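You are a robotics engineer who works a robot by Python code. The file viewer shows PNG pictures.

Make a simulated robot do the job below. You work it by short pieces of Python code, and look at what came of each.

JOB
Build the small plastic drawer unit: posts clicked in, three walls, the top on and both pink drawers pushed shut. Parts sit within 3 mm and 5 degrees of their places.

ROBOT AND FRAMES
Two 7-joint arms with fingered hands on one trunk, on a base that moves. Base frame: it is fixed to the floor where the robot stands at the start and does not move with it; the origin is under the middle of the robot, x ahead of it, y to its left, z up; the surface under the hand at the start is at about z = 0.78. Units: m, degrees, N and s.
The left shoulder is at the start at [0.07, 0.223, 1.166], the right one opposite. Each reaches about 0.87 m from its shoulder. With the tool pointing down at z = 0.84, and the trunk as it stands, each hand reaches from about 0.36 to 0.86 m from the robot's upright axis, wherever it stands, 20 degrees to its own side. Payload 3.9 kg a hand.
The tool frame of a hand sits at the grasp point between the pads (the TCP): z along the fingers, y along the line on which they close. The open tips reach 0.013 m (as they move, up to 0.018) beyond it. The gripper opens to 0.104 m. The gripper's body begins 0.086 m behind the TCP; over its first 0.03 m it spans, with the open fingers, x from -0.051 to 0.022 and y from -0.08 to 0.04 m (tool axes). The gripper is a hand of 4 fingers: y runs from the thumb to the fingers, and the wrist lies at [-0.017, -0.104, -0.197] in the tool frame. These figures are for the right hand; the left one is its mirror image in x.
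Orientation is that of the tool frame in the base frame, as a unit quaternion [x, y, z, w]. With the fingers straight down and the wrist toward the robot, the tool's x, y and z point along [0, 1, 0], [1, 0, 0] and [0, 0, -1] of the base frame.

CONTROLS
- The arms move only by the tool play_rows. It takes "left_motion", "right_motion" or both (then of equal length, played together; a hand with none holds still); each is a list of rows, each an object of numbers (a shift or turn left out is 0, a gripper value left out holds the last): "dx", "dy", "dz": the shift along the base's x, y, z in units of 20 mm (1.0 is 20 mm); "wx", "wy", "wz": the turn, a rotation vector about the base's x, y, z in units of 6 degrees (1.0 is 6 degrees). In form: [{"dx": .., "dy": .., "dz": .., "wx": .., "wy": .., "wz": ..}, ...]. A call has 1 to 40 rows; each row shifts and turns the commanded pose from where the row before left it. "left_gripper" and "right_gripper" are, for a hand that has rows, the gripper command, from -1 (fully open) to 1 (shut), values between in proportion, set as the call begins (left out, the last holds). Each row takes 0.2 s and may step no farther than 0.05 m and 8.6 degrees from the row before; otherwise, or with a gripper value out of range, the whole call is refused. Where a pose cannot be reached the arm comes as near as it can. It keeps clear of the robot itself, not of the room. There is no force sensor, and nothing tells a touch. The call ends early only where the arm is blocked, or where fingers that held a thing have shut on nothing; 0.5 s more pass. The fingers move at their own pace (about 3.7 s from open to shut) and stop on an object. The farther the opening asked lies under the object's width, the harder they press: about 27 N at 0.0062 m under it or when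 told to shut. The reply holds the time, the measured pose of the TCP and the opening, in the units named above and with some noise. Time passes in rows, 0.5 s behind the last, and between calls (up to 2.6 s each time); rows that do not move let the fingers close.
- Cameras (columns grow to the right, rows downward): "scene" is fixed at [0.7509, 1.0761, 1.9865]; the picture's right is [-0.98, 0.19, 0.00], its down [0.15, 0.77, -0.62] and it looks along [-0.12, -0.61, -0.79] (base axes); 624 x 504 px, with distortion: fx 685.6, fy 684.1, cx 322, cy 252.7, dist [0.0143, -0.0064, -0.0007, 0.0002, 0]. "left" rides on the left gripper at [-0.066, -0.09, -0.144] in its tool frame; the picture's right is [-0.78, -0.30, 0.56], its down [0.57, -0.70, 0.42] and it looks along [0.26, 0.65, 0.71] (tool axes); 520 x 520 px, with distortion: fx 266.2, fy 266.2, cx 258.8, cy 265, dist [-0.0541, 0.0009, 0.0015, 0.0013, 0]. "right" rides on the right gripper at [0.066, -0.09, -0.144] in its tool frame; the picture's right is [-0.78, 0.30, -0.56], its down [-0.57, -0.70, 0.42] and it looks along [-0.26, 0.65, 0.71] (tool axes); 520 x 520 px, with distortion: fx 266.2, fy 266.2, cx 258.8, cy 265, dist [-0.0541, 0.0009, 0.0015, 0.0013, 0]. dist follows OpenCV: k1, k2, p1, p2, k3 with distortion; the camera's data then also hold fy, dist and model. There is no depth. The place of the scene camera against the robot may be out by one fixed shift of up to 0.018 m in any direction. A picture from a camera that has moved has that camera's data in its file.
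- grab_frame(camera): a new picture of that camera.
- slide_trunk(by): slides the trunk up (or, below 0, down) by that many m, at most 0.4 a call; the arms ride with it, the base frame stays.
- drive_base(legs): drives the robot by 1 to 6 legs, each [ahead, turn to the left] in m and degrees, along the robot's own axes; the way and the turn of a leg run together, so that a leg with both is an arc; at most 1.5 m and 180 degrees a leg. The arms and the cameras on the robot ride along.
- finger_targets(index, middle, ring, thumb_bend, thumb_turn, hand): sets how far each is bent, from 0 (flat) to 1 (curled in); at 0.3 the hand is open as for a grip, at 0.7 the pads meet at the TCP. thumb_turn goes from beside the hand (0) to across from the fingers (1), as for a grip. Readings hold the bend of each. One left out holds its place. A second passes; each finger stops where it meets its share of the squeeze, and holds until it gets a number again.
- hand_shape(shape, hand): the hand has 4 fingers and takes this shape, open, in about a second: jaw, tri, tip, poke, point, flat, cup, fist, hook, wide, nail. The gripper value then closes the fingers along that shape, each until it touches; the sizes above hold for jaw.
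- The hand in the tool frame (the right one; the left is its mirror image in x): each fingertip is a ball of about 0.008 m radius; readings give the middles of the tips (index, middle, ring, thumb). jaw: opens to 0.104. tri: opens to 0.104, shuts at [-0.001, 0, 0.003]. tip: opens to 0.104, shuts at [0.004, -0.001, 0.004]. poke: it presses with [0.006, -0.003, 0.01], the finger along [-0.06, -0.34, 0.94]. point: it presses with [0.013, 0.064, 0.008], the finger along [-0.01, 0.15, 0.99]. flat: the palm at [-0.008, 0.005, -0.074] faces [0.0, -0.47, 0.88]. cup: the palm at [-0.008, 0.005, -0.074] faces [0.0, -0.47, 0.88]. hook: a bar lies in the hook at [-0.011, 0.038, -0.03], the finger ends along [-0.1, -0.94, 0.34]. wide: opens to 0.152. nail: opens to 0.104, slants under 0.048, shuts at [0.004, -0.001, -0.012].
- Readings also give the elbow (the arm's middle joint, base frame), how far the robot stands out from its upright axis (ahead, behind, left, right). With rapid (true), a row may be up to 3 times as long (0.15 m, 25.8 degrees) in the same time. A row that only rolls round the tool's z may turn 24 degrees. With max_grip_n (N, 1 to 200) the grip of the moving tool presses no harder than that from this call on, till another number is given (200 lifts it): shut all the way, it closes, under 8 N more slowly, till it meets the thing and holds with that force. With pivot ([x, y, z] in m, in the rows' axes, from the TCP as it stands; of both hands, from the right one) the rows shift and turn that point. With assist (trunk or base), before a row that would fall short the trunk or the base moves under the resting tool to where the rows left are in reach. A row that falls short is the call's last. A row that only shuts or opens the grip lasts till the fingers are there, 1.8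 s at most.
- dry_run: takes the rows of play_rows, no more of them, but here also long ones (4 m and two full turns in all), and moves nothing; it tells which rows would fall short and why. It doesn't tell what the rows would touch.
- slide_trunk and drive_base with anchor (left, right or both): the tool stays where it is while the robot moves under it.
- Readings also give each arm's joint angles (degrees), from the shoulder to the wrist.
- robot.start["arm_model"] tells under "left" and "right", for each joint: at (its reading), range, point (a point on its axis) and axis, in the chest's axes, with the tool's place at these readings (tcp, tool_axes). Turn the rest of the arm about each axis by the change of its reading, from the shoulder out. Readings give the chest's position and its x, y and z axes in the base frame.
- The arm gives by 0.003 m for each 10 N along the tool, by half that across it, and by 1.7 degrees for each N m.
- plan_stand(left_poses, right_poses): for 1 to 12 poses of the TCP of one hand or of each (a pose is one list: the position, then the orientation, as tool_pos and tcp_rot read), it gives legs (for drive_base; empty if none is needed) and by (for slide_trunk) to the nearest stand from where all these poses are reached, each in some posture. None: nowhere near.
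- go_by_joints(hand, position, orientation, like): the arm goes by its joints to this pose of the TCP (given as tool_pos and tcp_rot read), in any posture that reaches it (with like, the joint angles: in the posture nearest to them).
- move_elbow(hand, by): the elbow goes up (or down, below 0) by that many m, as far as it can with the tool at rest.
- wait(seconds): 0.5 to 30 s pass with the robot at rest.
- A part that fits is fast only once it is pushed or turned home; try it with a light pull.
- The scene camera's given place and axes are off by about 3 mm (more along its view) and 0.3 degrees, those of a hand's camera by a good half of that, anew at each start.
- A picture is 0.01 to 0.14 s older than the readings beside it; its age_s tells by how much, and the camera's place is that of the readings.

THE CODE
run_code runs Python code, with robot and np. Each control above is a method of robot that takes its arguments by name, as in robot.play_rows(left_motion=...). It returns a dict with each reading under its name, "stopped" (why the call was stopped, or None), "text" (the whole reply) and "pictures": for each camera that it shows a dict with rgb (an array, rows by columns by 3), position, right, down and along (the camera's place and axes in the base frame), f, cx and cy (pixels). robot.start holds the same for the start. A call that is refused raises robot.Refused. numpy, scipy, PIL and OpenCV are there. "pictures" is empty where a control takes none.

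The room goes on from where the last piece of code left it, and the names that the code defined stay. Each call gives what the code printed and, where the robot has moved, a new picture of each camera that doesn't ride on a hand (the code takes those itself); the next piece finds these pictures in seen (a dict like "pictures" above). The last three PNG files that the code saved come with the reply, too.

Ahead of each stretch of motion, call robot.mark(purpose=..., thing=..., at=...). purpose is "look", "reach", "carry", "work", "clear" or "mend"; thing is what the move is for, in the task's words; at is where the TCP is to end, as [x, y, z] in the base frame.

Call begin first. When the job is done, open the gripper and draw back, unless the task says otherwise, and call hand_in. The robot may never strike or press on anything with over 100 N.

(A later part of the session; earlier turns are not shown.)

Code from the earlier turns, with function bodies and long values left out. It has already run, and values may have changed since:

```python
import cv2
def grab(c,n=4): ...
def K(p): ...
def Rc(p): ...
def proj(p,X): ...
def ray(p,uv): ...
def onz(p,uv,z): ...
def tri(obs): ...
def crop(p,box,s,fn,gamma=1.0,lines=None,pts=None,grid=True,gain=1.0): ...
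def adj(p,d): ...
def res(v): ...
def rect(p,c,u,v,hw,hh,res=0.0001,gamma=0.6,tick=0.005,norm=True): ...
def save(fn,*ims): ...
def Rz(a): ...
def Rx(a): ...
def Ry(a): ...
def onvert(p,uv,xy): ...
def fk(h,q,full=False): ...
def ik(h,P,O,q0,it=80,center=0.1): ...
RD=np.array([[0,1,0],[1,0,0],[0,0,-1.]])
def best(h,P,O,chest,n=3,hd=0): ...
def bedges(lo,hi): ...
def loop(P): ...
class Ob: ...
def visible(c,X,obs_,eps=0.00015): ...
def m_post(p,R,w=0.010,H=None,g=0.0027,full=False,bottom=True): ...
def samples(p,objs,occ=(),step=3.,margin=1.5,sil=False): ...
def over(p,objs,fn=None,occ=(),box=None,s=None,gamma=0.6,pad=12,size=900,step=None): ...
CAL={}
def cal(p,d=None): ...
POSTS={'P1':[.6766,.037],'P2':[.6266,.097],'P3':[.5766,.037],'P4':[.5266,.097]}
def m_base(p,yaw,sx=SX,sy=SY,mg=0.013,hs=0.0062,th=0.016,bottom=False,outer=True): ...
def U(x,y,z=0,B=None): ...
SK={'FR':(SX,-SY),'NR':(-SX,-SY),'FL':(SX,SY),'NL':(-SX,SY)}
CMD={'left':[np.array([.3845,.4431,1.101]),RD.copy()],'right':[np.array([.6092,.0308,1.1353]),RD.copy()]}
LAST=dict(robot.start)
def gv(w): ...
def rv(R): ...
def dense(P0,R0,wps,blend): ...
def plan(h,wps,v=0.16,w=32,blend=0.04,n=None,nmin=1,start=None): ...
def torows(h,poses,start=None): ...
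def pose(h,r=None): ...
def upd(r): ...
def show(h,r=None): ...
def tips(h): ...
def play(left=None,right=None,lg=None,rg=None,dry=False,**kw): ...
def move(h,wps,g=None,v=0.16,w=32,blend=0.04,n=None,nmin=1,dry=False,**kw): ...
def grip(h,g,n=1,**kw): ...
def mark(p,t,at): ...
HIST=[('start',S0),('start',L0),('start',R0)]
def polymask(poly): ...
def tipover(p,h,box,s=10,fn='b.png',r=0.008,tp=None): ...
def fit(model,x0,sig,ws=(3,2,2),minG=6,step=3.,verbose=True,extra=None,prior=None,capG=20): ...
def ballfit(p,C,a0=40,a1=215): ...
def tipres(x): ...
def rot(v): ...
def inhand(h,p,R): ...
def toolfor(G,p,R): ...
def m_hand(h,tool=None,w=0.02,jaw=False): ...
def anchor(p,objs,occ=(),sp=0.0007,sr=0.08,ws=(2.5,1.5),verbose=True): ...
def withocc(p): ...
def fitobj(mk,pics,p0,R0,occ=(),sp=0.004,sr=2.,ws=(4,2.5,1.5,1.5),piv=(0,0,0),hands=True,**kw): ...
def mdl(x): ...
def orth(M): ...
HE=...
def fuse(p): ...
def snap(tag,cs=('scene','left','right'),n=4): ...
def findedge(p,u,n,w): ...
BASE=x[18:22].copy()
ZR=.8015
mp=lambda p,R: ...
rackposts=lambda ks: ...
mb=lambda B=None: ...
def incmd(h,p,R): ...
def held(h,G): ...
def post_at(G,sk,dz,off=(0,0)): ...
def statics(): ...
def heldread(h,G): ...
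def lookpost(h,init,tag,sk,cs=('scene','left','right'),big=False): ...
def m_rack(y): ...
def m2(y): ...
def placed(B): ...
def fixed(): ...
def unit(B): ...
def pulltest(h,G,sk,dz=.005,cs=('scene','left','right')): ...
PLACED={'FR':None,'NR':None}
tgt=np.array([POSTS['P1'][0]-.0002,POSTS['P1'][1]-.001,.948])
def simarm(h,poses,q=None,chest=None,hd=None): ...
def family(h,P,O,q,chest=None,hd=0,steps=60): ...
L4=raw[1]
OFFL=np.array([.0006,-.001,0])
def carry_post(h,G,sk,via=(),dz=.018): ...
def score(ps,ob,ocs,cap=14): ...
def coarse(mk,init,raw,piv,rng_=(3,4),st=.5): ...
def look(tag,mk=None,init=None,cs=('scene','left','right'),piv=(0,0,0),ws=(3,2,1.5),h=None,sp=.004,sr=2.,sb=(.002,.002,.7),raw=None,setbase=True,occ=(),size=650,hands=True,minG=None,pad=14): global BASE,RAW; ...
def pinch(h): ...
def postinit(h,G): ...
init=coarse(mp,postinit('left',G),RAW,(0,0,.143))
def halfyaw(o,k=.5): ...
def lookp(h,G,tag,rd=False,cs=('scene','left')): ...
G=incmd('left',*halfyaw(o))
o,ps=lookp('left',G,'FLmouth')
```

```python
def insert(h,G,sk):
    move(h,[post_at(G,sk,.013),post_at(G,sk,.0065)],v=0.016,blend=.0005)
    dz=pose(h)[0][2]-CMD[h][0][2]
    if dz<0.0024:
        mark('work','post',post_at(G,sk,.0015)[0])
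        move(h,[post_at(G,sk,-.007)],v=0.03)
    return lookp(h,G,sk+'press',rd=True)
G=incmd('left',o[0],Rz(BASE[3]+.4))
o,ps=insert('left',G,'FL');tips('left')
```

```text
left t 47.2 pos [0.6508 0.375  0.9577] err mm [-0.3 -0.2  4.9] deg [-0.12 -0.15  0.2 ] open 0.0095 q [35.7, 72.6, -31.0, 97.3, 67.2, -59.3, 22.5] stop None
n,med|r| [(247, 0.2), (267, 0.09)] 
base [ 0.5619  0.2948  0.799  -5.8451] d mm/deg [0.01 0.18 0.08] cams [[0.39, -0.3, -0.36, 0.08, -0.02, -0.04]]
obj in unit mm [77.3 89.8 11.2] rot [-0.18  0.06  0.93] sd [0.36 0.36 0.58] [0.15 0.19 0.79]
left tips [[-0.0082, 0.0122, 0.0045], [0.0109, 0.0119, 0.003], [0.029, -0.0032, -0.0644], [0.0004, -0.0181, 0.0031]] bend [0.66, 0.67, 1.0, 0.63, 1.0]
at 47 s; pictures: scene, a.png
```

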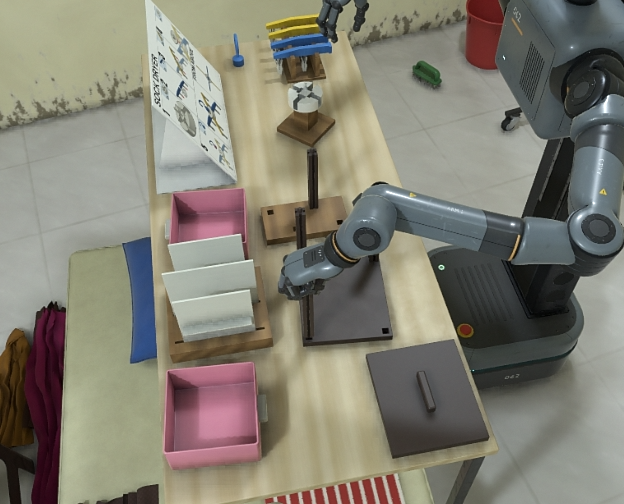

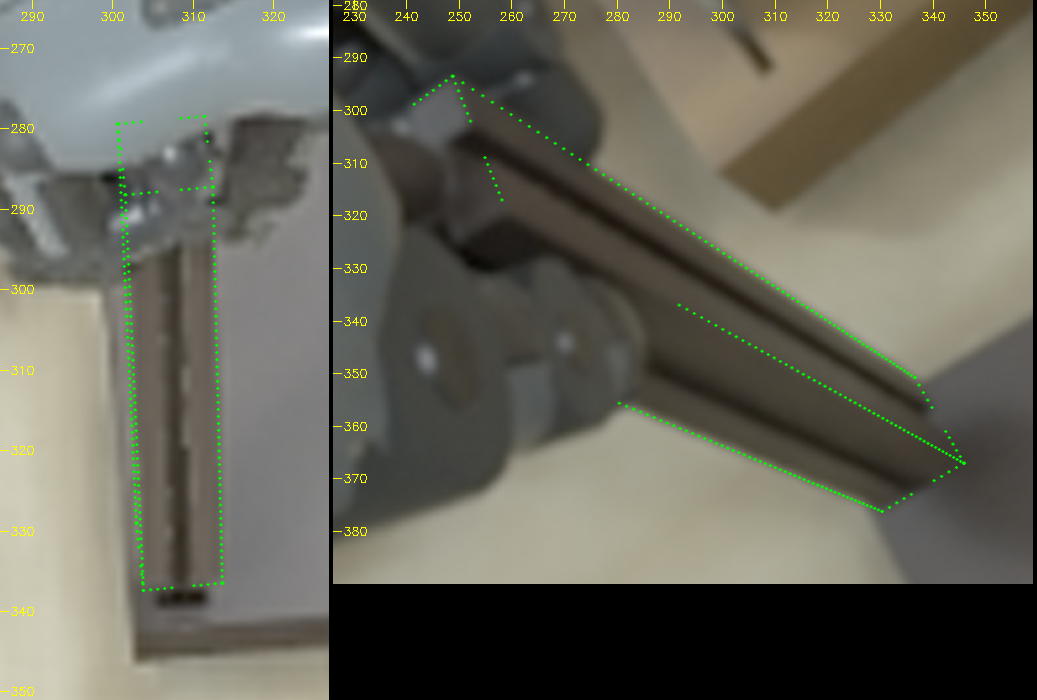

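```python
for tag,p in HIST:
    if p['name']=='scene' or 'cmd' not in p or tag=='start': continue
    h=p['name']
    if h=='left' and tag not in('overP1','overFL','FLmouth','FLpress'): continue
    t,A=HE[h];O3=p['raw'][1].T@A;P3=p['raw'][0]-O3@t;C,O=p['cmd'];tip=np.array([0,0,.146])
    print(h[0],tag.ljust(9),'read',((p['read'][0]-C)*1000).round(1),rv(p['read'][1]@O.T).round(2),'cam',((P3-C)*1000).round(1),rv(O3@O.T).round(2),' tip read',((p['read'][0]+p['read'][1]@tip-C-O@tip)*1000).round(1),'cam',((P3+O3@tip-C-O@tip)*1000).round(1))
```

```text
r overP2    read [ 0.3  0.3 -0.5] [-0.08  0.08  0.  ] cam [-0.5  0.7 -2. ] [-0.04  0.1  -0.08]  tip read [ 0.1  0.1 -0.5] cam [-0.8  0.6 -2. ]
r gripP2    read [ 1.1 -1.  -1.2] [-0.08  0.08  0.  ] cam [ 0.2 -1.1 -1.9] [-0.   -0.   -0.01]  tip read [ 0.9 -1.2 -1.2] cam [ 0.2 -1.1 -1.9]
r overFR    read [ 0.1 -0.2 -0.8] [-0.1   0.01  0.06] cam [-1.9  0.6 -0.5] [0.02 0.02 0.13]  tip read [ 0.1 -0.4 -0.8] cam [-2.   0.7 -0.5]
r FRmouth   read [ 0.5  0.9 -1.3] [-0.15 -0.01 -0.12] cam [-1.1  1.  -0.9] [-0.08 -0.08 -0.04]  tip read [ 0.5  0.5 -1.3] cam [-0.9  0.8 -0.9]
r FRpress   read [ 0.5 -0.2  8.4] [ 0.   -0.34 -0.03] cam [0.2 1.  7.8] [ 0.15 -0.3  -0.16]  tip read [ 1.4 -0.2  8.4] cam [1.  1.4 7.8]
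r FRpull    read [ 0.8 -0.1 -0. ] [-0.24 -0.09 -0.12] cam [-0.9  0.4 -0.6] [-0.2   0.01 -0.17]  tip read [ 1.  -0.7 -0. ] cam [-1.  -0.1 -0.6]
r overP4    read [ 1.8  0.2 -0.1] [-0.24 -0.08  0.  ] cam [ 0.8  0.9 -2.5] [-0.    0.06 -0.08]  tip read [ 2.  -0.4 -0.1] cam [ 0.6  0.9 -2.5]
r overNR    read [ 0.1 -0.8 -0.4] [-0.15  0.16  0.12] cam [-1.2  0.7 -0.6] [-0.06  0.37  0.08]  tip read [-0.3 -1.2 -0.4] cam [-2.1  0.5 -0.6]
r NRmouth   read [0.8 1.1 3.8] [ 0.27 -0.42 -0.1 ] cam [-1.1  0.   3.2] [ 0.3  -0.33 -0.1 ]  tip read [1.9 1.8 3.8] cam [-0.3  0.8  3.2]
r NRmouth2  read [ 1.1  0.4 -0.3] [ 0.11 -0.25 -0.1 ] cam [ 0.1  0.9 -1.6] [ 0.17 -0.15 -0.07]  tip read [ 1.7  0.7 -0.3] cam [ 0.5  1.4 -1.6]
r NRmouth3  read [-0.2  0.9 -1.3] [-0.06 -0.02  0.16] cam [-1.2  1.5 -2.2] [ 0.04 -0.03  0.07]  tip read [-0.2  0.8 -1.3] cam [-1.1  1.6 -2.2]
r NRpress   read [-0.9  1.8  6.8] [ 0.24 -0.35 -0.09] cam [-1.   2.3  6. ] [ 0.17 -0.31 -0.06]  tip read [-0.   2.5  6.8] cam [-0.2  2.7  6. ]
r NRpull    read [-0.5  0.  -1.8] [-0.07 -0.01 -0.15] cam [-1.2 -0.4 -2. ] [-0.1   0.12 -0.2 ]  tip read [-0.5 -0.1 -1.8] cam [-1.5 -0.6 -2. ]
l overP1    read [-0.7 -0.3  0.2] [0.   0.   0.08] cam [-0.9 -0.6  0.7] [-0.08  0.06 -0.  ]  tip read [-0.7 -0.3  0.2] cam [-1.  -0.8  0.7]
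l overFL    read [ 0.7  0.6 -1.8] [-0.08  0.09 -0.08] cam [ 0.5  1.5 -0.4] [-0.1   0.17 -0.02]  tip read [ 0.4  0.5 -1.8] cam [ 0.   1.2 -0.4]
l FLmouth   read [0.  2.1 0.1] [ 0.37 -0.01  0.29] cam [-1.6  1.3  0.3] [0.26 0.03 0.32]  tip read [0.1 3.1 0.1] cam [-1.7  2.   0.3]
l FLpress   read [-0.3 -0.2  4.9] [-0.12 -0.15  0.2 ] cam [0.9 0.1 5.4] [-0.22 -0.05  0.22]  tip read [ 0.1 -0.5  5. ] cam [ 1.1 -0.4  5.4]
at 47 s; pictures: none, as the robot has not moved
```

```python
up=post_at(G,'FL',.0135)
G=(G[0]-CMD['left'][1].T@np.array([0,.002,0]),G[1])
mark('mend','post',post_at(G,'FL',.0065)[0])
move('left',[up,post_at(G,'FL',.0145),post_at(G,'FL',.0065)],v=0.018,blend=.0005)
if pose('left')[0][2]-CMD['left'][0][2]<0.0024:
    mark('work','post',post_at(G,'FL',.0015)[0])
    move('left',[post_at(G,'FL',-.007)],v=0.03)
o,ps=lookp('left',G,'FLpress2',rd=True);tips('left')
```

```text
left t 49.0 pos [0.6504 0.3771 0.9574] err mm [-0.6 -0.4  4.6] deg [-0.2  -0.06  0.12] open 0.0093 q [35.5, 72.7, -30.8, 97.0, 67.4, -59.2, 22.1] stop None
n,med|r| [(248, 0.19), (266, 0.09)] 
base [ 0.5619  0.2947  0.799  -5.8673] d mm/deg [-0.07 -0.08 -0.02] cams [[0.14, -0.42, 0.07, 0.08, -0.12, -0.01]]
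obj in unit mm [76.7 90.  11.7] rot [-0.87 -0.02  1.38] sd [0.37 0.37 0.59] [0.16 0.21 0.78]
left tips [[-0.0082, 0.0122, 0.0045], [0.0105, 0.012, 0.0041], [0.029, -0.0032, -0.0644], [0.0004, -0.0181, 0.0031]] bend [0.66, 0.67, 1.0, 0.62, 1.0]
at 49 s; pictures: scene, a.png
```

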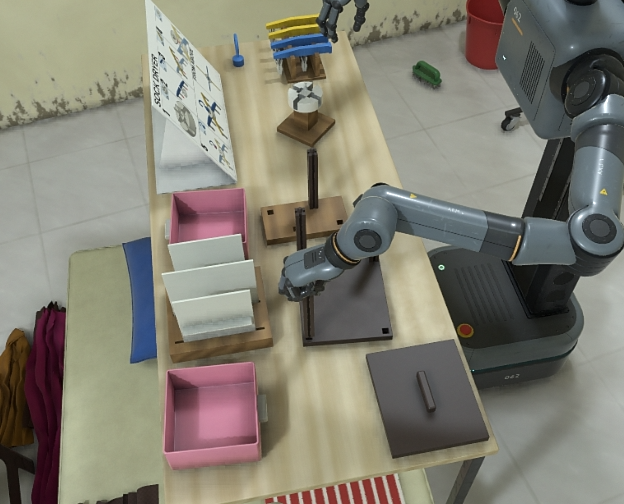

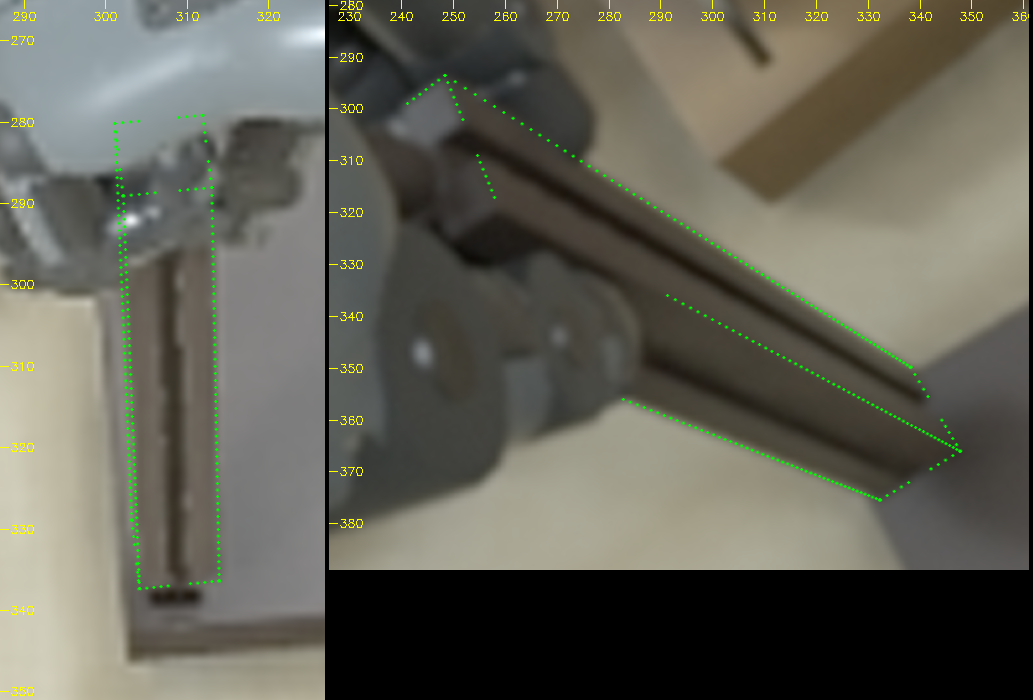

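```python
def truetool(p):
    h=p['name'];t,A=HE[h];q=cal(dict(name=h,position=t,right=A[0],down=A[1],along=A[2]))
    O=Rc(p).T@Rc(q);return p['position']-O@q['position'],O
def intrue(p,o):
    P,O=truetool(p);C=p['cmd'];print('tool err mm',((P-C[0])*1000).round(1),rv(O@C[1].T).round(2));return O.T@(o[0]-P),O.T@o[1]
G=intrue(ps[1],halfyaw(o))
c=CMD['left']
move('left',[(c[0]+[0,0,.011],c[1])],v=0.03)
o,ps=lookp('left',G,'FLup');tips('left');G2=intrue(ps[1],halfyaw(o));print(G[0],G2[0])
```

```text
tool err mm [ 0.2 -0.8  5.4] [-0.17 -0.23  0.11]
left t 50.1 pos [0.6506 0.3785 0.9632] err mm [-0.4  1.  -0.6] deg [-0.19  0.1   0.12] open 0.0088 q [35.9, 73.2, -30.3, 97.4, 68.2, -60.2, 22.1] stop None
n,med|r| [(255, 0.2), (273, 0.09)] 
base [ 0.5619  0.2948  0.799  -5.8366] d mm/deg [0.08 0.07 0.03] cams [[0.33, -0.25, -0.8, 0.05, -0.0, -0.04]]
obj in unit mm [75.7 90.1 17.3] rot [-0.92  0.09  1.71] sd [0.36 0.35 0.59] [0.15 0.2  0.76]
left tips [[-0.0082, 0.0122, 0.0045], [0.0105, 0.012, 0.0041], [0.029, -0.0032, -0.0644], [0.0004, -0.0181, 0.0031]] bend [0.66, 0.67, 1.0, 0.62, 1.0]
tool err mm [-0.6 -0.4  0.6] [-0.17  0.03  0.07]
[ 0.0032 -0.0052  0.1473] [ 0.0032 -0.0048  0.148 ]
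at 50 s; pictures: scene, a.png
```

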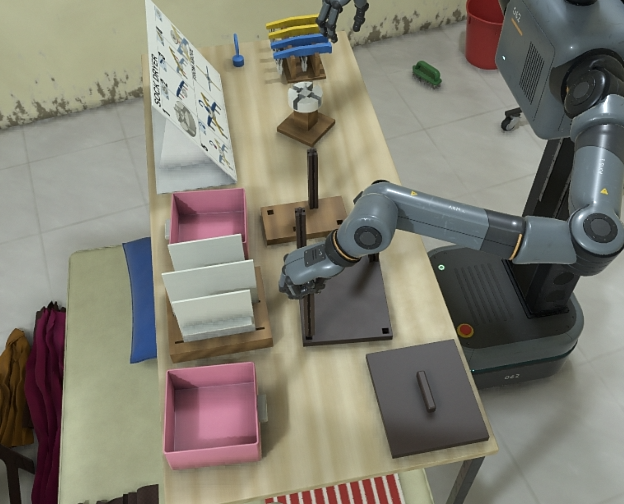

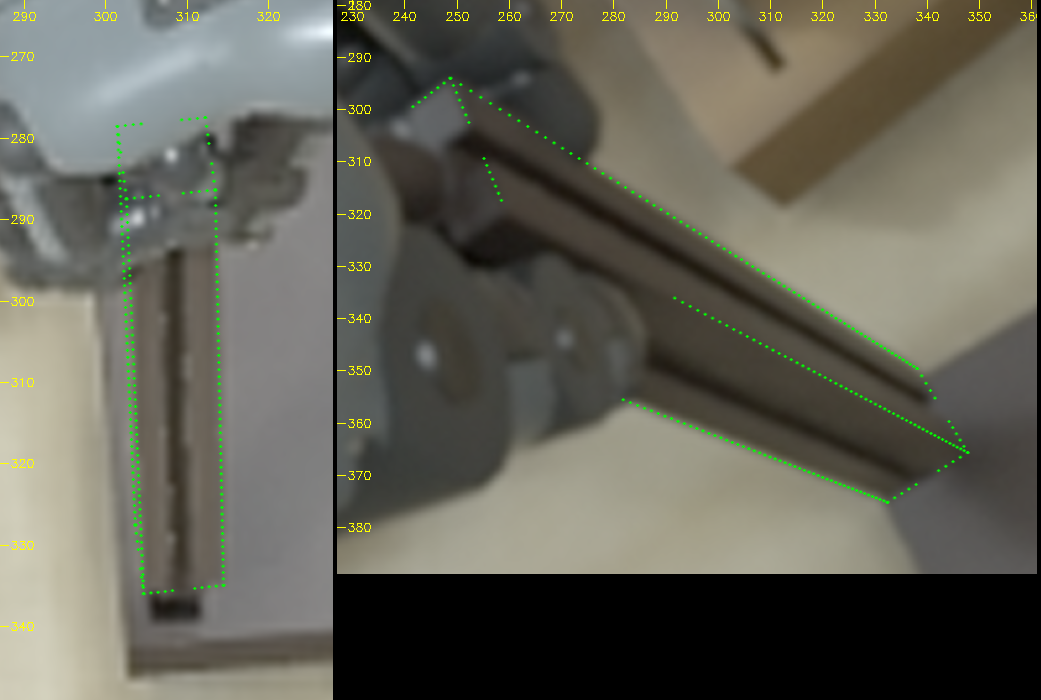

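```python
def shift(h,d,v=.02,**kw): return move(h,[CMD[h][0]+Rz(BASE[3])@np.array(d)],v=v,**kw)
G=incmd('left',*o)
shift('left',[.001,.002,-.0043],nmin=3)
o,ps=lookp('left',G,'FLmouth2');G2=intrue(ps[1],halfyaw(o));print(G2[0])
```

```text
left t 51.0 pos [0.6509 0.3795 0.9594] err mm [-1.3  0.1 -0.1] deg [-0.1   0.17  0.12] open 0.0088 q [35.7, 72.9, -30.5, 97.0, 68.0, -59.8, 21.7] stop None
n,med|r| [(254, 0.2), (269, 0.09)] 
base [ 0.562   0.2948  0.799  -5.8496] d mm/deg [ 0.05  0.02 -0.01] cams [[0.54, -0.26, -0.58, 0.04, 0.01, -0.06]]
obj in unit mm [76.3 91.9 12.9] rot [-0.91  0.09  1.95] sd [0.36 0.35 0.59] [0.16 0.22 0.77]
tool err mm [-1.  -0.7  0.5] [-0.15  0.06  0.07]
[ 0.0033 -0.0046  0.148 ]
at 51 s; pictures: scene, a.png
```

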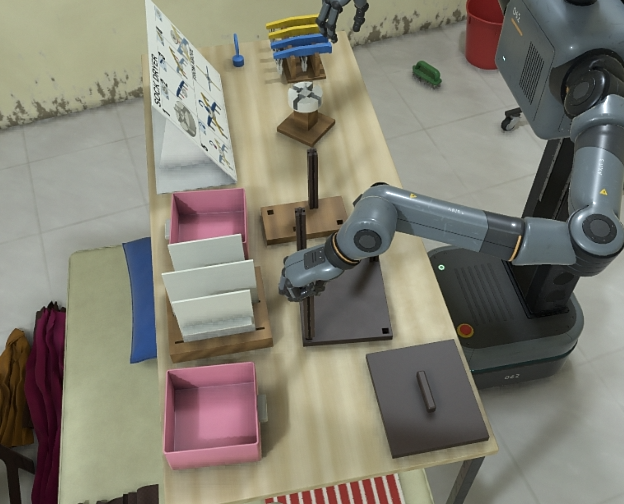

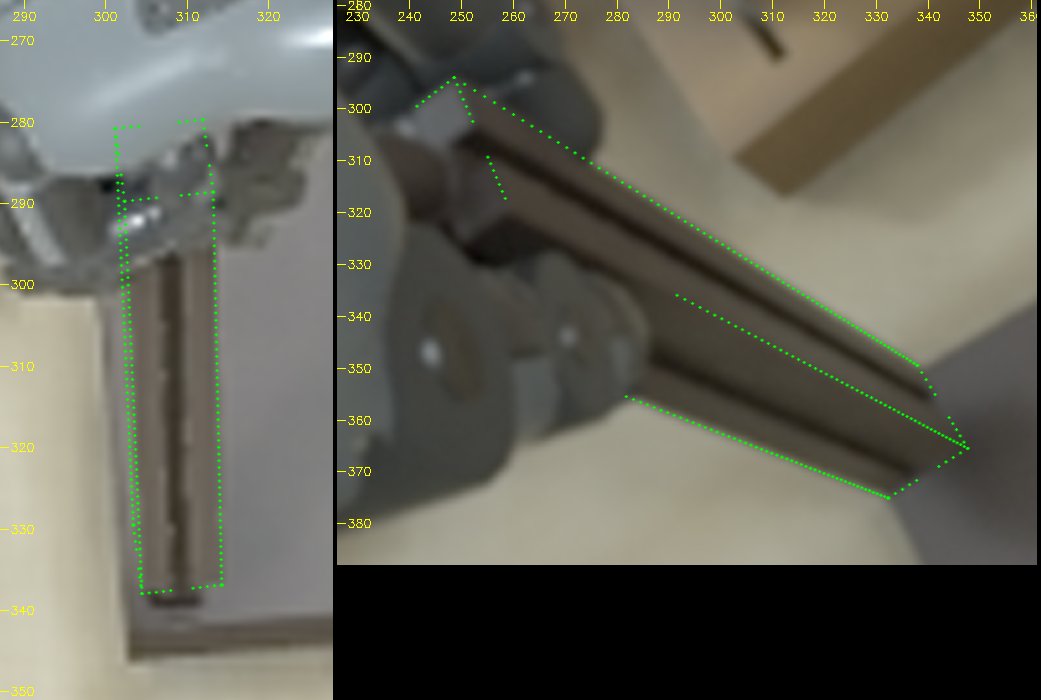

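```python
G=incmd('left',*halfyaw(o))
shift('left',[.0005,.0003,-.006],nmin=3)
if pose('left')[0][2]-CMD['left'][0][2]<0.0024:
    mark('work','post',post_at(G,'FL',.0015)[0])
    move('left',[post_at(G,'FL',.004),post_at(G,'FL',-.007)],v=0.025,blend=.001)
o,ps=lookp('left',G,'FLpress3',rd=True);tips('left')
```

```text
left t 52.1 pos [0.6514 0.3799 0.9531] err mm [-1.4  0.2 -0.4] deg [-0.1   0.17  0.12] open 0.0088 q [35.6, 72.3, -30.9, 96.4, 67.4, -59.2, 21.6] stop None
left t 53.4 pos [0.652  0.3774 0.9469] err mm [-0.4  0.4  7.3] deg [ 0.02 -0.29  0.21] open 0.0089 q [34.9, 71.9, -31.5, 96.7, 65.8, -58.1, 21.2] stop None
n,med|r| [(249, 0.19), (269, 0.09)] 
base [ 0.562   0.2947  0.799  -5.8441] d mm/deg [ 0.   -0.05  0.01] cams [[0.67, 0.09, -0.3, 0.06, -0.06, -0.0]]
obj in unit mm [77.3 92.1  1.1] rot [-0.07 -0.01  0.96] sd [0.38 0.37 0.6 ] [0.16 0.22 0.82]
left tips [[-0.0082, 0.0122, 0.0045], [0.0105, 0.012, 0.0041], [0.029, -0.0032, -0.0644], [0.0004, -0.0181, 0.0031]] bend [0.66, 0.67, 1.0, 0.62, 1.0]
at 53 s; pictures: scene, a.png
```

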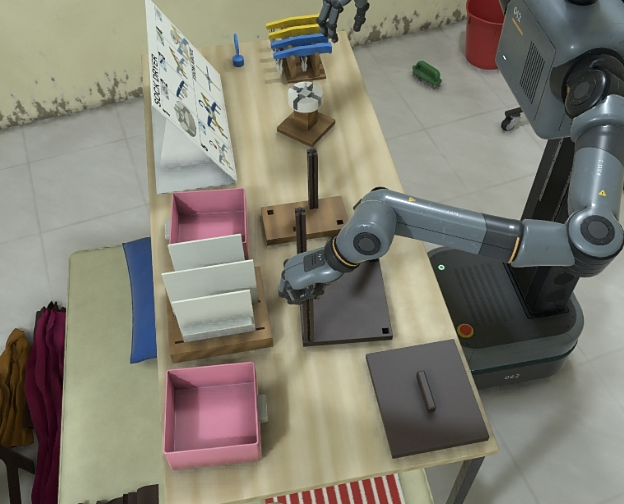

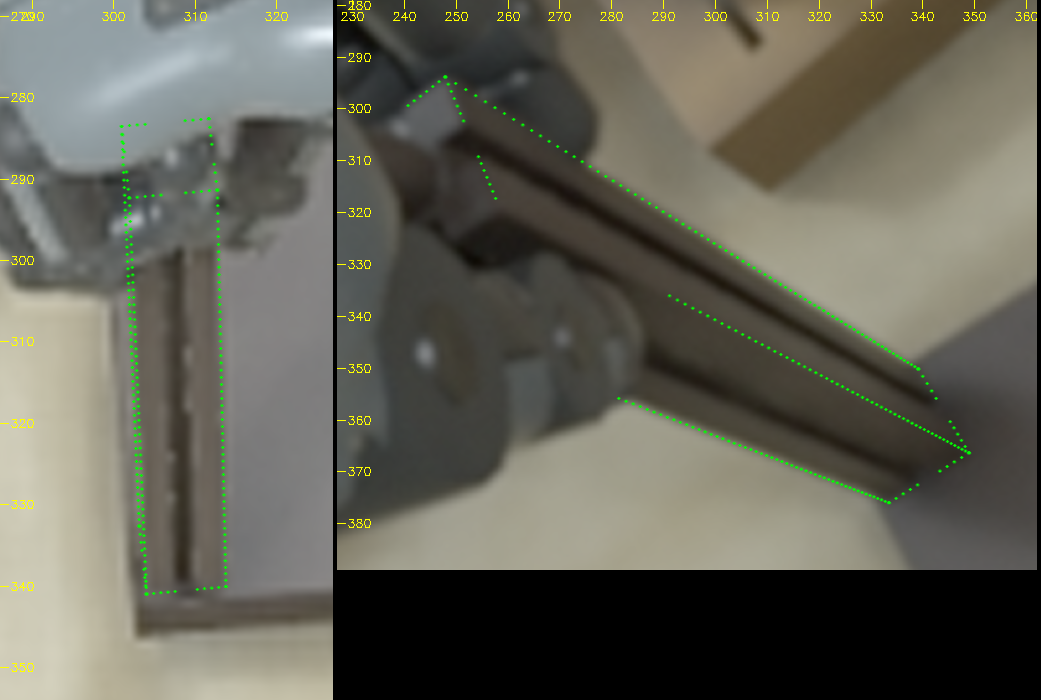

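```python
STAND=['P3']
pulltest('left',G,'FL',.0045,cs=('scene','left'))
```

```text
left t 54.4 pos [0.6526 0.377  0.9507] err mm [ 0.2  0.  -0.4] deg [0.04 0.04 0.2 ] open 0.0087 q [35.3, 72.2, -31.2, 97.0, 66.3, -59.0, 21.3] stop None
n,med|r| [(133, 0.19), (164, 0.06)] 
plate rise at sockets mm {'FR': np.float64(0.8), 'NR': np.float64(1.4), 'FL': np.float64(3.7), 'NL': np.float64(4.3)} [0.0005 0.0017 0.0026 0.9037 0.2202 0.058 ]
at 54 s; pictures: scene
```

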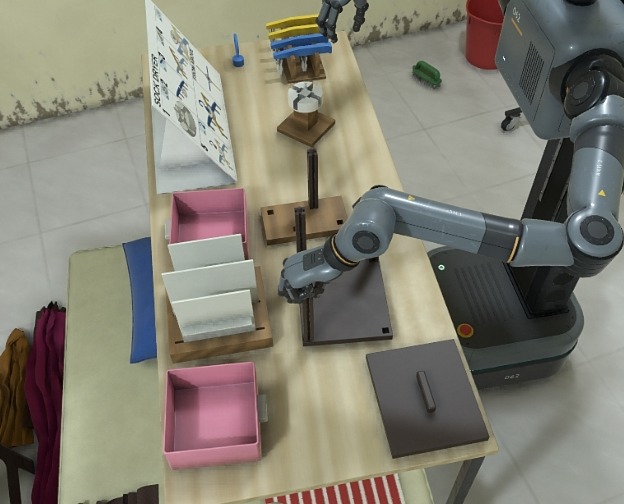

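```python
move('left',[post_at(G,'FL',.0005)],v=0.04)
c=CMD['left'][0].copy()
mark('clear','post',c+[0,0,.07])
grip('left',gv(.046))
PLACED['FL']=None
tgt=np.array([POSTS['P3'][0]+.001,POSTS['P3'][1]-.0014,.948])
mark('reach','post',tgt)
move('left',[(c+[0,0,.04],CMD['left'][1]),c+[0,0,.085],([*tgt[:2],1.03],RD),[*tgt[:2],.998]],blend=[.02,.03,.03],v=.2)
raw=snap('overP3',('scene','left'));raw[1]['mask']=L4['mask']
_,ps=look('overP3',raw=raw,h='left',ws=(3,2,1.5),minG={'scene':15});L5=raw[1]
P,O=truetool(ps[1]);print('tool err',P-CMD['left'][0])
p3=fitobj(mp,ps,[*POSTS['P3'],ZR],np.eye(3),sr=[.2,.2,2],ws=(2,1.5))
```

```text
left t 55.1 pos [0.6509 0.3788 0.9472] err mm [-1.5  1.8  0.1] deg [ 0.03 -0.13  0.2 ] open 0.0088 q [34.9, 72.2, -31.2, 97.1, 66.1, -58.5, 21.3] stop None
left t 56.7 pos [0.6522 0.3765 0.9465] err mm [-0.2 -0.5 -0.6] deg [0.04 0.04 0.2 ] open 0.0458 q [34.9, 72.1, -31.3, 97.1, 66.1, -58.5, 21.3] stop None
left t 60.0 pos [0.5762 0.0338 0.9973] err mm [-0.3 -1.3 -0.7] deg [ 0.   -0.16 -0.16] open 0.046 q [60.4, 43.7, -55.3, 116.6, 40.5, -92.7, 74.0] stop None
n,med|r| [(438, 0.15), (461, 0.15)] 
base [ 0.5621  0.2956  0.799  -5.6187] d mm/deg [0.15 0.83 0.23] cams [[0.48, -0.3, -1.11, 0.06, -0.04, 0.06]]
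tool err [-0.0007 -0.0016  0.0005]
n,med|r| [(47, 0.13), (52, 0.04)] 
 obj [0.5758 0.0365 0.8008] rot [-0.06 -0.04  0.31] sd [0.32 0.33 0.73] [0.14 0.14 1.18]
at 60 s; pictures: scene, a.png
```

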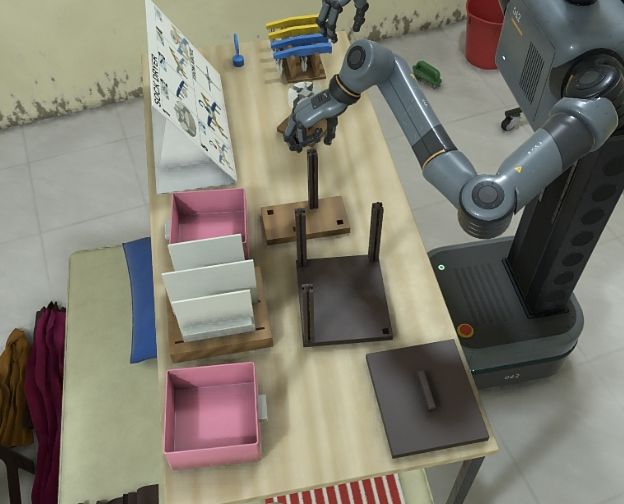

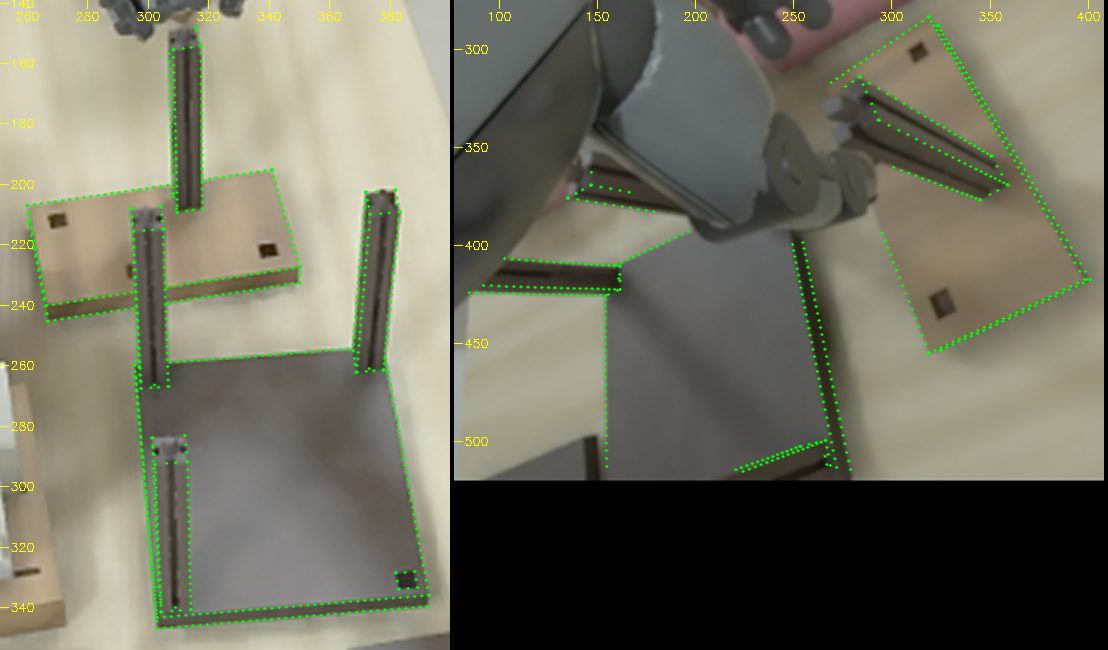

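```python
CAL['left']+=np.r_[np.array([.35,-.3,-.5])*.001,np.radians([.045,-.03,-.01])]
move('left',[tgt+[.0003,.0008,0]],v=0.1)
grip('left',1);tips('left');STAND=[]
G=incmd('left',np.array([*POSTS['P3'],ZR])-[.002,0,0],np.eye(3))
carry_post('left',G,'NL',via=[(.555,.23)],dz=.024)
raw=snap('overNL',('scene','left'))
init=coarse(mp,postinit('left',G),raw,(0,0,.143))
o,ps=look('overNL',mp,init,raw=raw,piv=(0,0,.143),ws=(2.5,2,1.5,1.25,1.25),h='left',sb=(.0004,.0004,.15),sp=[.001,.001,.0015],sr=[.6,.6,2],size=800);G2=intrue(ps[1],halfyaw(o))
```

```text
left t 61.3 pos [0.576  0.0359 0.9481] err mm [-0.8  0.   0.1] deg [ 0.   -0.16 -0.16] open 0.046 q [55.9, 43.3, -58.9, 115.5, 34.8, -88.1, 74.9] stop None
left t 63.4 pos [0.576  0.036  0.9482] err mm [-0.8  0.1  0.2] deg [ 0.   -0.16 -0.16] open 0.0127 q [55.9, 43.4, -58.9, 115.5, 34.8, -88.1, 74.9] stop None
left tips [[-0.0082, 0.0152, 0.0042], [0.0109, 0.0142, 0.0043], [0.0297, -0.006, -0.0591], [0.0001, -0.0157, 0.0025]] bend [0.65, 0.65, 0.98, 0.64, 1.0]
left t 67.4 pos [0.4953 0.3928 0.969 ] err mm [-2.4 -0.9 -0.5] deg [-0.08  0.08  0.35] open 0.0126 q [9.8, 127.0, -30.4, 130.0, 81.6, -21.4, 41.9] stop None
coarse [(92, np.float64(0.5), np.float64(1.5)), (92, np.float64(0.5), np.float64(1.0)), (92, np.float64(1.0), np.float64(1.0)), (89, np.float64(0.0), np.float64(1.5))]
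n,med|r| [(402, 0.16), (695, 0.13)] 
base [ 0.5621  0.2956  0.799  -5.5891] d mm/deg [0.02 0.06 0.03] cams [[-0.13, -0.84, 0.18, -0.09, -0.09, 0.03]]
obj in unit mm [-77.7  90.8  23.2] rot [-0.63  0.91  1.32] sd [0.47 0.36 0.73] [0.16 0.23 1.12]
tool err mm [-1.  -0.3  0.5] [0.08 0.09 0.26]
at 67 s; pictures: scene, a.png
```

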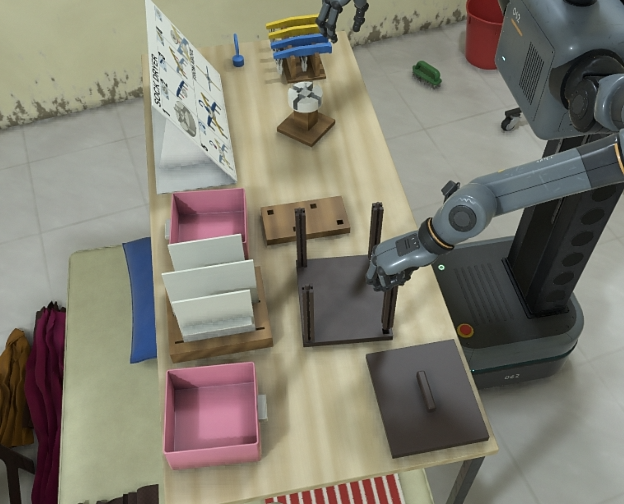

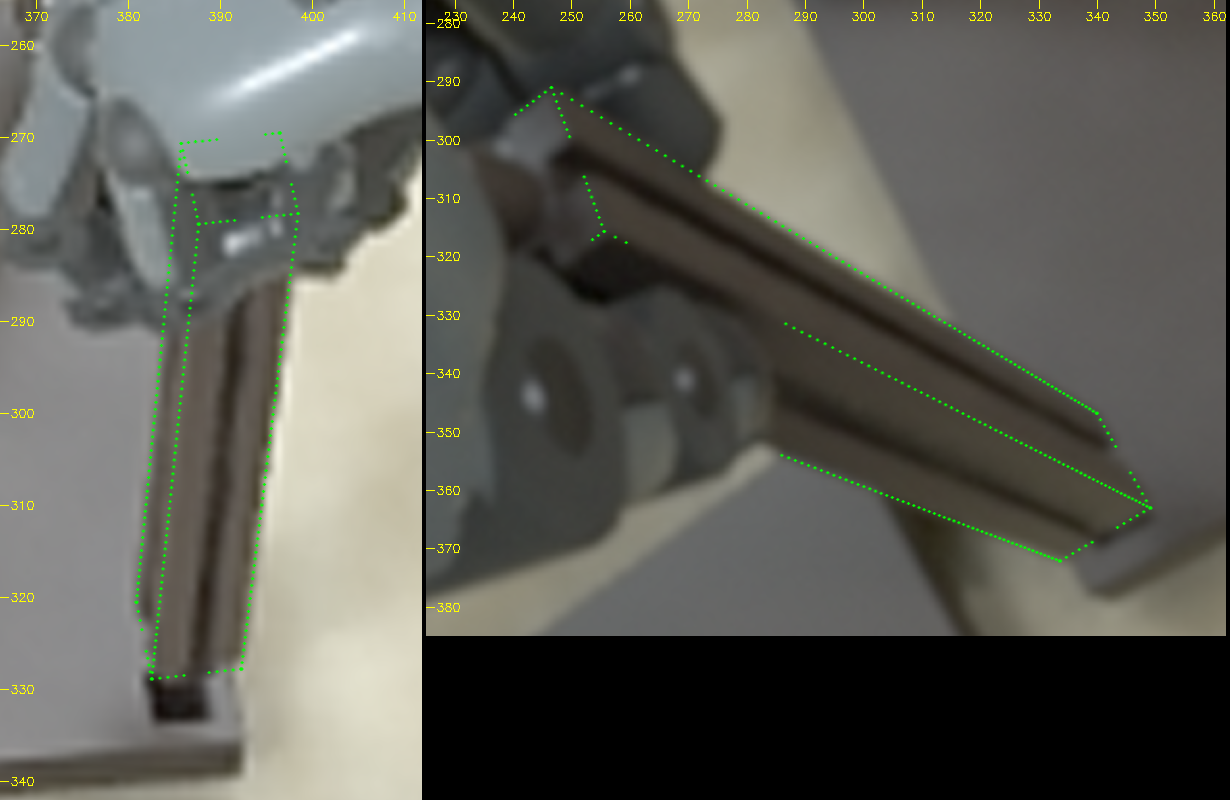

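```python
G=incmd('left',*o)
shift('left',[.0009,.0013,-.0102],v=.03)
o,ps=lookp('left',G,'NLmouth')
tipoff=Rz(-BASE[3])@(o[0]-o[1]@[0,0,.011]-U(*SK['NL']));print(tipoff*1000)
G=incmd('left',*halfyaw(o))
if np.abs(tipoff[:2]).max()<.0009:
    shift('left',[-tipoff[0]*.8,-tipoff[1]*.8,-.006],nmin=3)
    if pose('left')[0][2]-CMD['left'][0][2]<0.0024:
        mark('work','post',post_at(G,'NL',.0015)[0])
        move('left',[post_at(G,'NL',.004),post_at(G,'NL',-.007)],v=0.025,blend=.001)
    o,ps=lookp('left',G,'NLpress',rd=True)
```

```text
left t 68.5 pos [0.4984 0.395  0.9599] err mm [-0.4  0.1  0.6] deg [0.01 0.16 0.35] open 0.0127 q [8.6, 124.8, -30.4, 129.2, 77.8, -21.8, 43.7] stop None
n,med|r| [(401, 0.16), (721, 0.12)] 
base [ 0.5622  0.2957  0.799  -5.5635] d mm/deg [0.01 0.06 0.03] cams [[0.45, -0.22, 0.34, -0.1, -0.09, 0.09]]
obj in unit mm [-76.1  92.8  13.2] rot [-0.51  0.78  1.92] sd [0.43 0.33 0.66] [0.16 0.21 1.  ]
[0.7369 0.6527 2.187 ]
left t 69.6 pos [0.4978 0.3944 0.9549] err mm [-0.3 -0.1  1.6] deg [-0.07  0.25  0.27] open 0.0127 q [8.1, 123.8, -30.5, 129.1, 75.6, -22.0, 45.0] stop None
left t 70.8 pos [0.4965 0.3929 0.9468] err mm [ 0.8 -0.2  7.6] deg [ 0.16 -0.34  0.25] open 0.0125 q [8.2, 123.2, -33.4, 129.6, 68.0, -19.5, 49.4] stop None
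n,med|r| [(397, 0.17), (708, 0.12)] 
base [ 0.5622  0.2956  0.799  -5.5483] d mm/deg [ 0.05 -0.06  0.02] cams [[0.37, 0.05, 0.0, -0.1, -0.02, 0.14]]
obj in unit mm [-76.6  92.4   0.9] rot [ 0.17 -0.05  0.96] sd [0.47 0.34 0.7 ] [0.16 0.25 1.03]
at 71 s; pictures: scene, a.png
```

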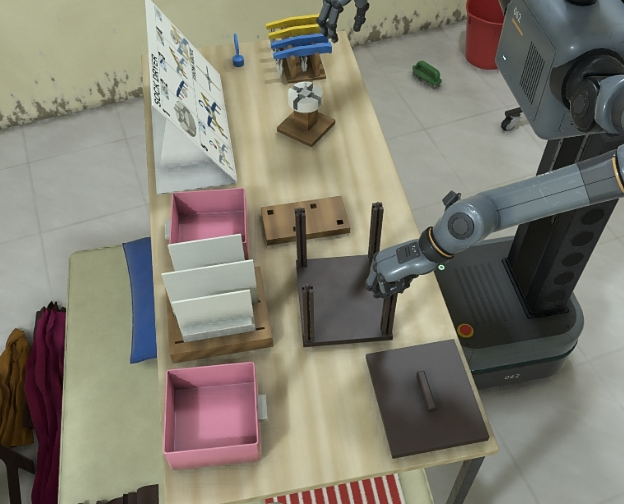

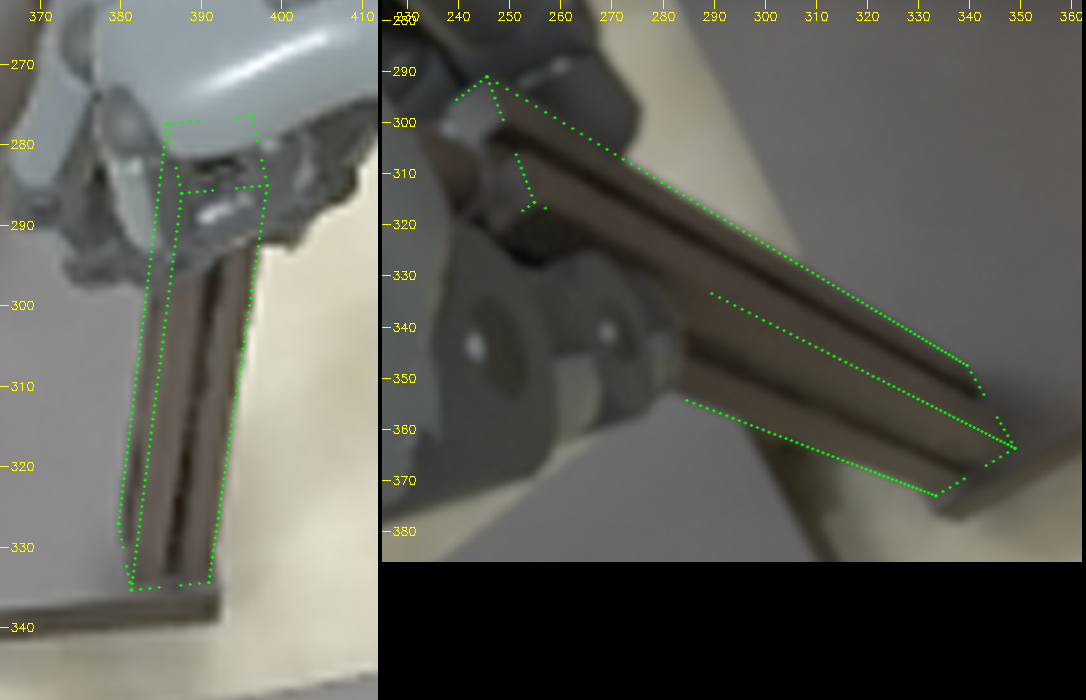

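```python
pulltest('left',G,'NL',.004,cs=('scene','left'))
```

```text
left t 71.7 pos [0.4959 0.3911 0.9488] err mm [ 0.2 -2.  -1.4] deg [-0.22  0.09  0.08] open 0.0124 q [8.4, 124.4, -32.8, 130.0, 71.0, -19.5, 47.8] stop None
n,med|r| [(252, 0.17), (412, 0.14)] 
plate rise at sockets mm {'FR': np.float64(0.5), 'NR': np.float64(-0.0), 'FL': np.float64(2.7), 'NL': np.float64(2.2)} [-0.0005 -0.0003  0.0013  0.6972 -0.1853  0.0595]
at 72 s; pictures: scene
```

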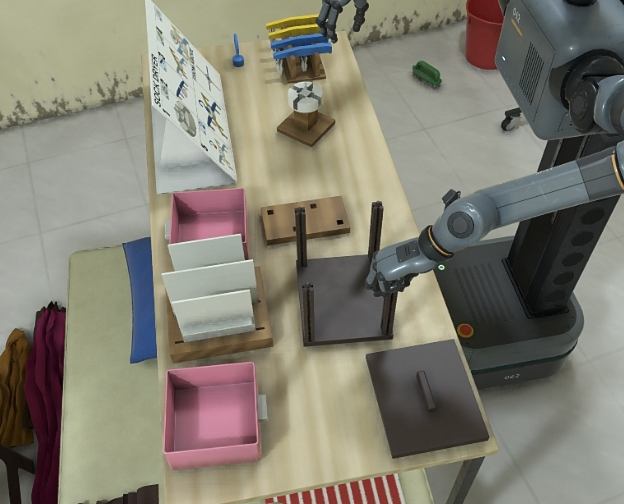

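```python
move('left',[post_at(G,'NL',.0006)],v=0.04)
c=CMD['left'][0].copy()
mark('clear','post',c+[0,0,.1])
grip('left',gv(.036))
PLACED['NL']=None
def H(tag,name): return [p for t,p in HIST if t==tag and p['name']==name][-1]
def m_wall(p,R,Lw=.14,Hw=.168,t=.003,ledge=0,lz=.086,lw=.022,ll=.13,lt=.003):
    B=[[[-Lw/2,-t/2,0],[Lw/2,t/2,Hw]]];E=bedges(*B[0])
    if ledge:
        a,b=sorted([ledge*t/2,ledge*(t/2+lw)]);B.append([[-ll/2,a,lz-lt],[ll/2,b,lz]])
        E+=[e for e in bedges(*B[1]) if max(abs(e[0][1]),abs(e[1][1]))>t]
    return Ob(p,R,B,E)
views=[cal(H(*k)) for k in [('start','scene'),('start','left'),('start','right'),('overP2','right'),('overFR','right'),('overP4','right'),('overFL','left'),('overNL','left')]]
for q in views: q['minG']=0
def mw(x):
    ob=[m_rack(x[:7])]
    for i,(Lw,lg) in enumerate([(x[7],-1),(x[8],0),(x[7],1)]):
        w=x[15+4*i:19+4*i];ob.append(m_wall([w[0],w[1],x[9]-.168],rot([w[2],0,w[3]]),Lw,.168,x[10],lg,x[11],x[12],x[13],x[14]))
    return [(q,ob,[]) for q in views]
x0=np.r_[.82,.288,.812,.1,.09,.03,0, .14,.17,.956,.0035,.086,.02,.13,.003, .8205,.221,0,0, .8205,.288,0,0, .8205,.3555,0,0]
xw,sd=fit(mw,x0,np.r_[[.004]*6,1,[.003]*3,.001,[.003]*3,.001,[.003,.003,1,1]*3],ws=(4,3,2,1.5,1.5),minG=4);print(xw,sd*1000,sep='\n')
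ob=mw(xw)[0][1]
over(views[4],ob,'a.png',size=1100,gamma=.9);over(views[6],ob,'b.png',size=1100,gamma=.9);over(views[3],ob,'c.png',size=1100,gamma=.9)
```

```text
left t 72.4 pos [0.4953 0.3942 0.9472] err mm [-0.4  1.1  0.4] deg [-0.14  0.16  0.24] open 0.0124 q [8.2, 123.8, -32.9, 129.8, 70.0, -19.7, 48.2] stop None
left t 73.9 pos [0.4958 0.3922 0.9471] err mm [ 0.1 -0.9  0.3] deg [ 0.02 -0.01  0.24] open 0.0366 q [8.3, 123.8, -33.0, 129.9, 69.9, -19.6, 48.4] stop None
n,med|r| [(472, 0.27), (209, 0.39), (404, 0.34), (527, 0.23), (473, 0.29), (412, 0.21), (454, 0.16), (365, 0.26)] 
[ 0.8203  0.2868  0.8166  0.1001  0.0899  0.0346  0.1982  0.1423  0.172   0.9562  0.      0.0836  0.0216  0.1314  0.0007  0.8203  0.2213  0.5972
 -1.8772  0.8202  0.2866  0.082  -1.4987  0.8203  0.3514 -0.6912 -1.6887]
[ 0.1823  0.1115  0.1914  0.1416  0.1117  0.2399 62.6711  0.2433  0.3009  0.0982  0.0635  0.2718  0.1467  0.5053  0.3041  0.1527  0.2261 81.9397
 80.2453  0.1478  0.2527 89.812  68.7448  0.1437  0.2429 90.6802 83.6732]
at 74 s; pictures: scene, a.png, b.png, c.png
```

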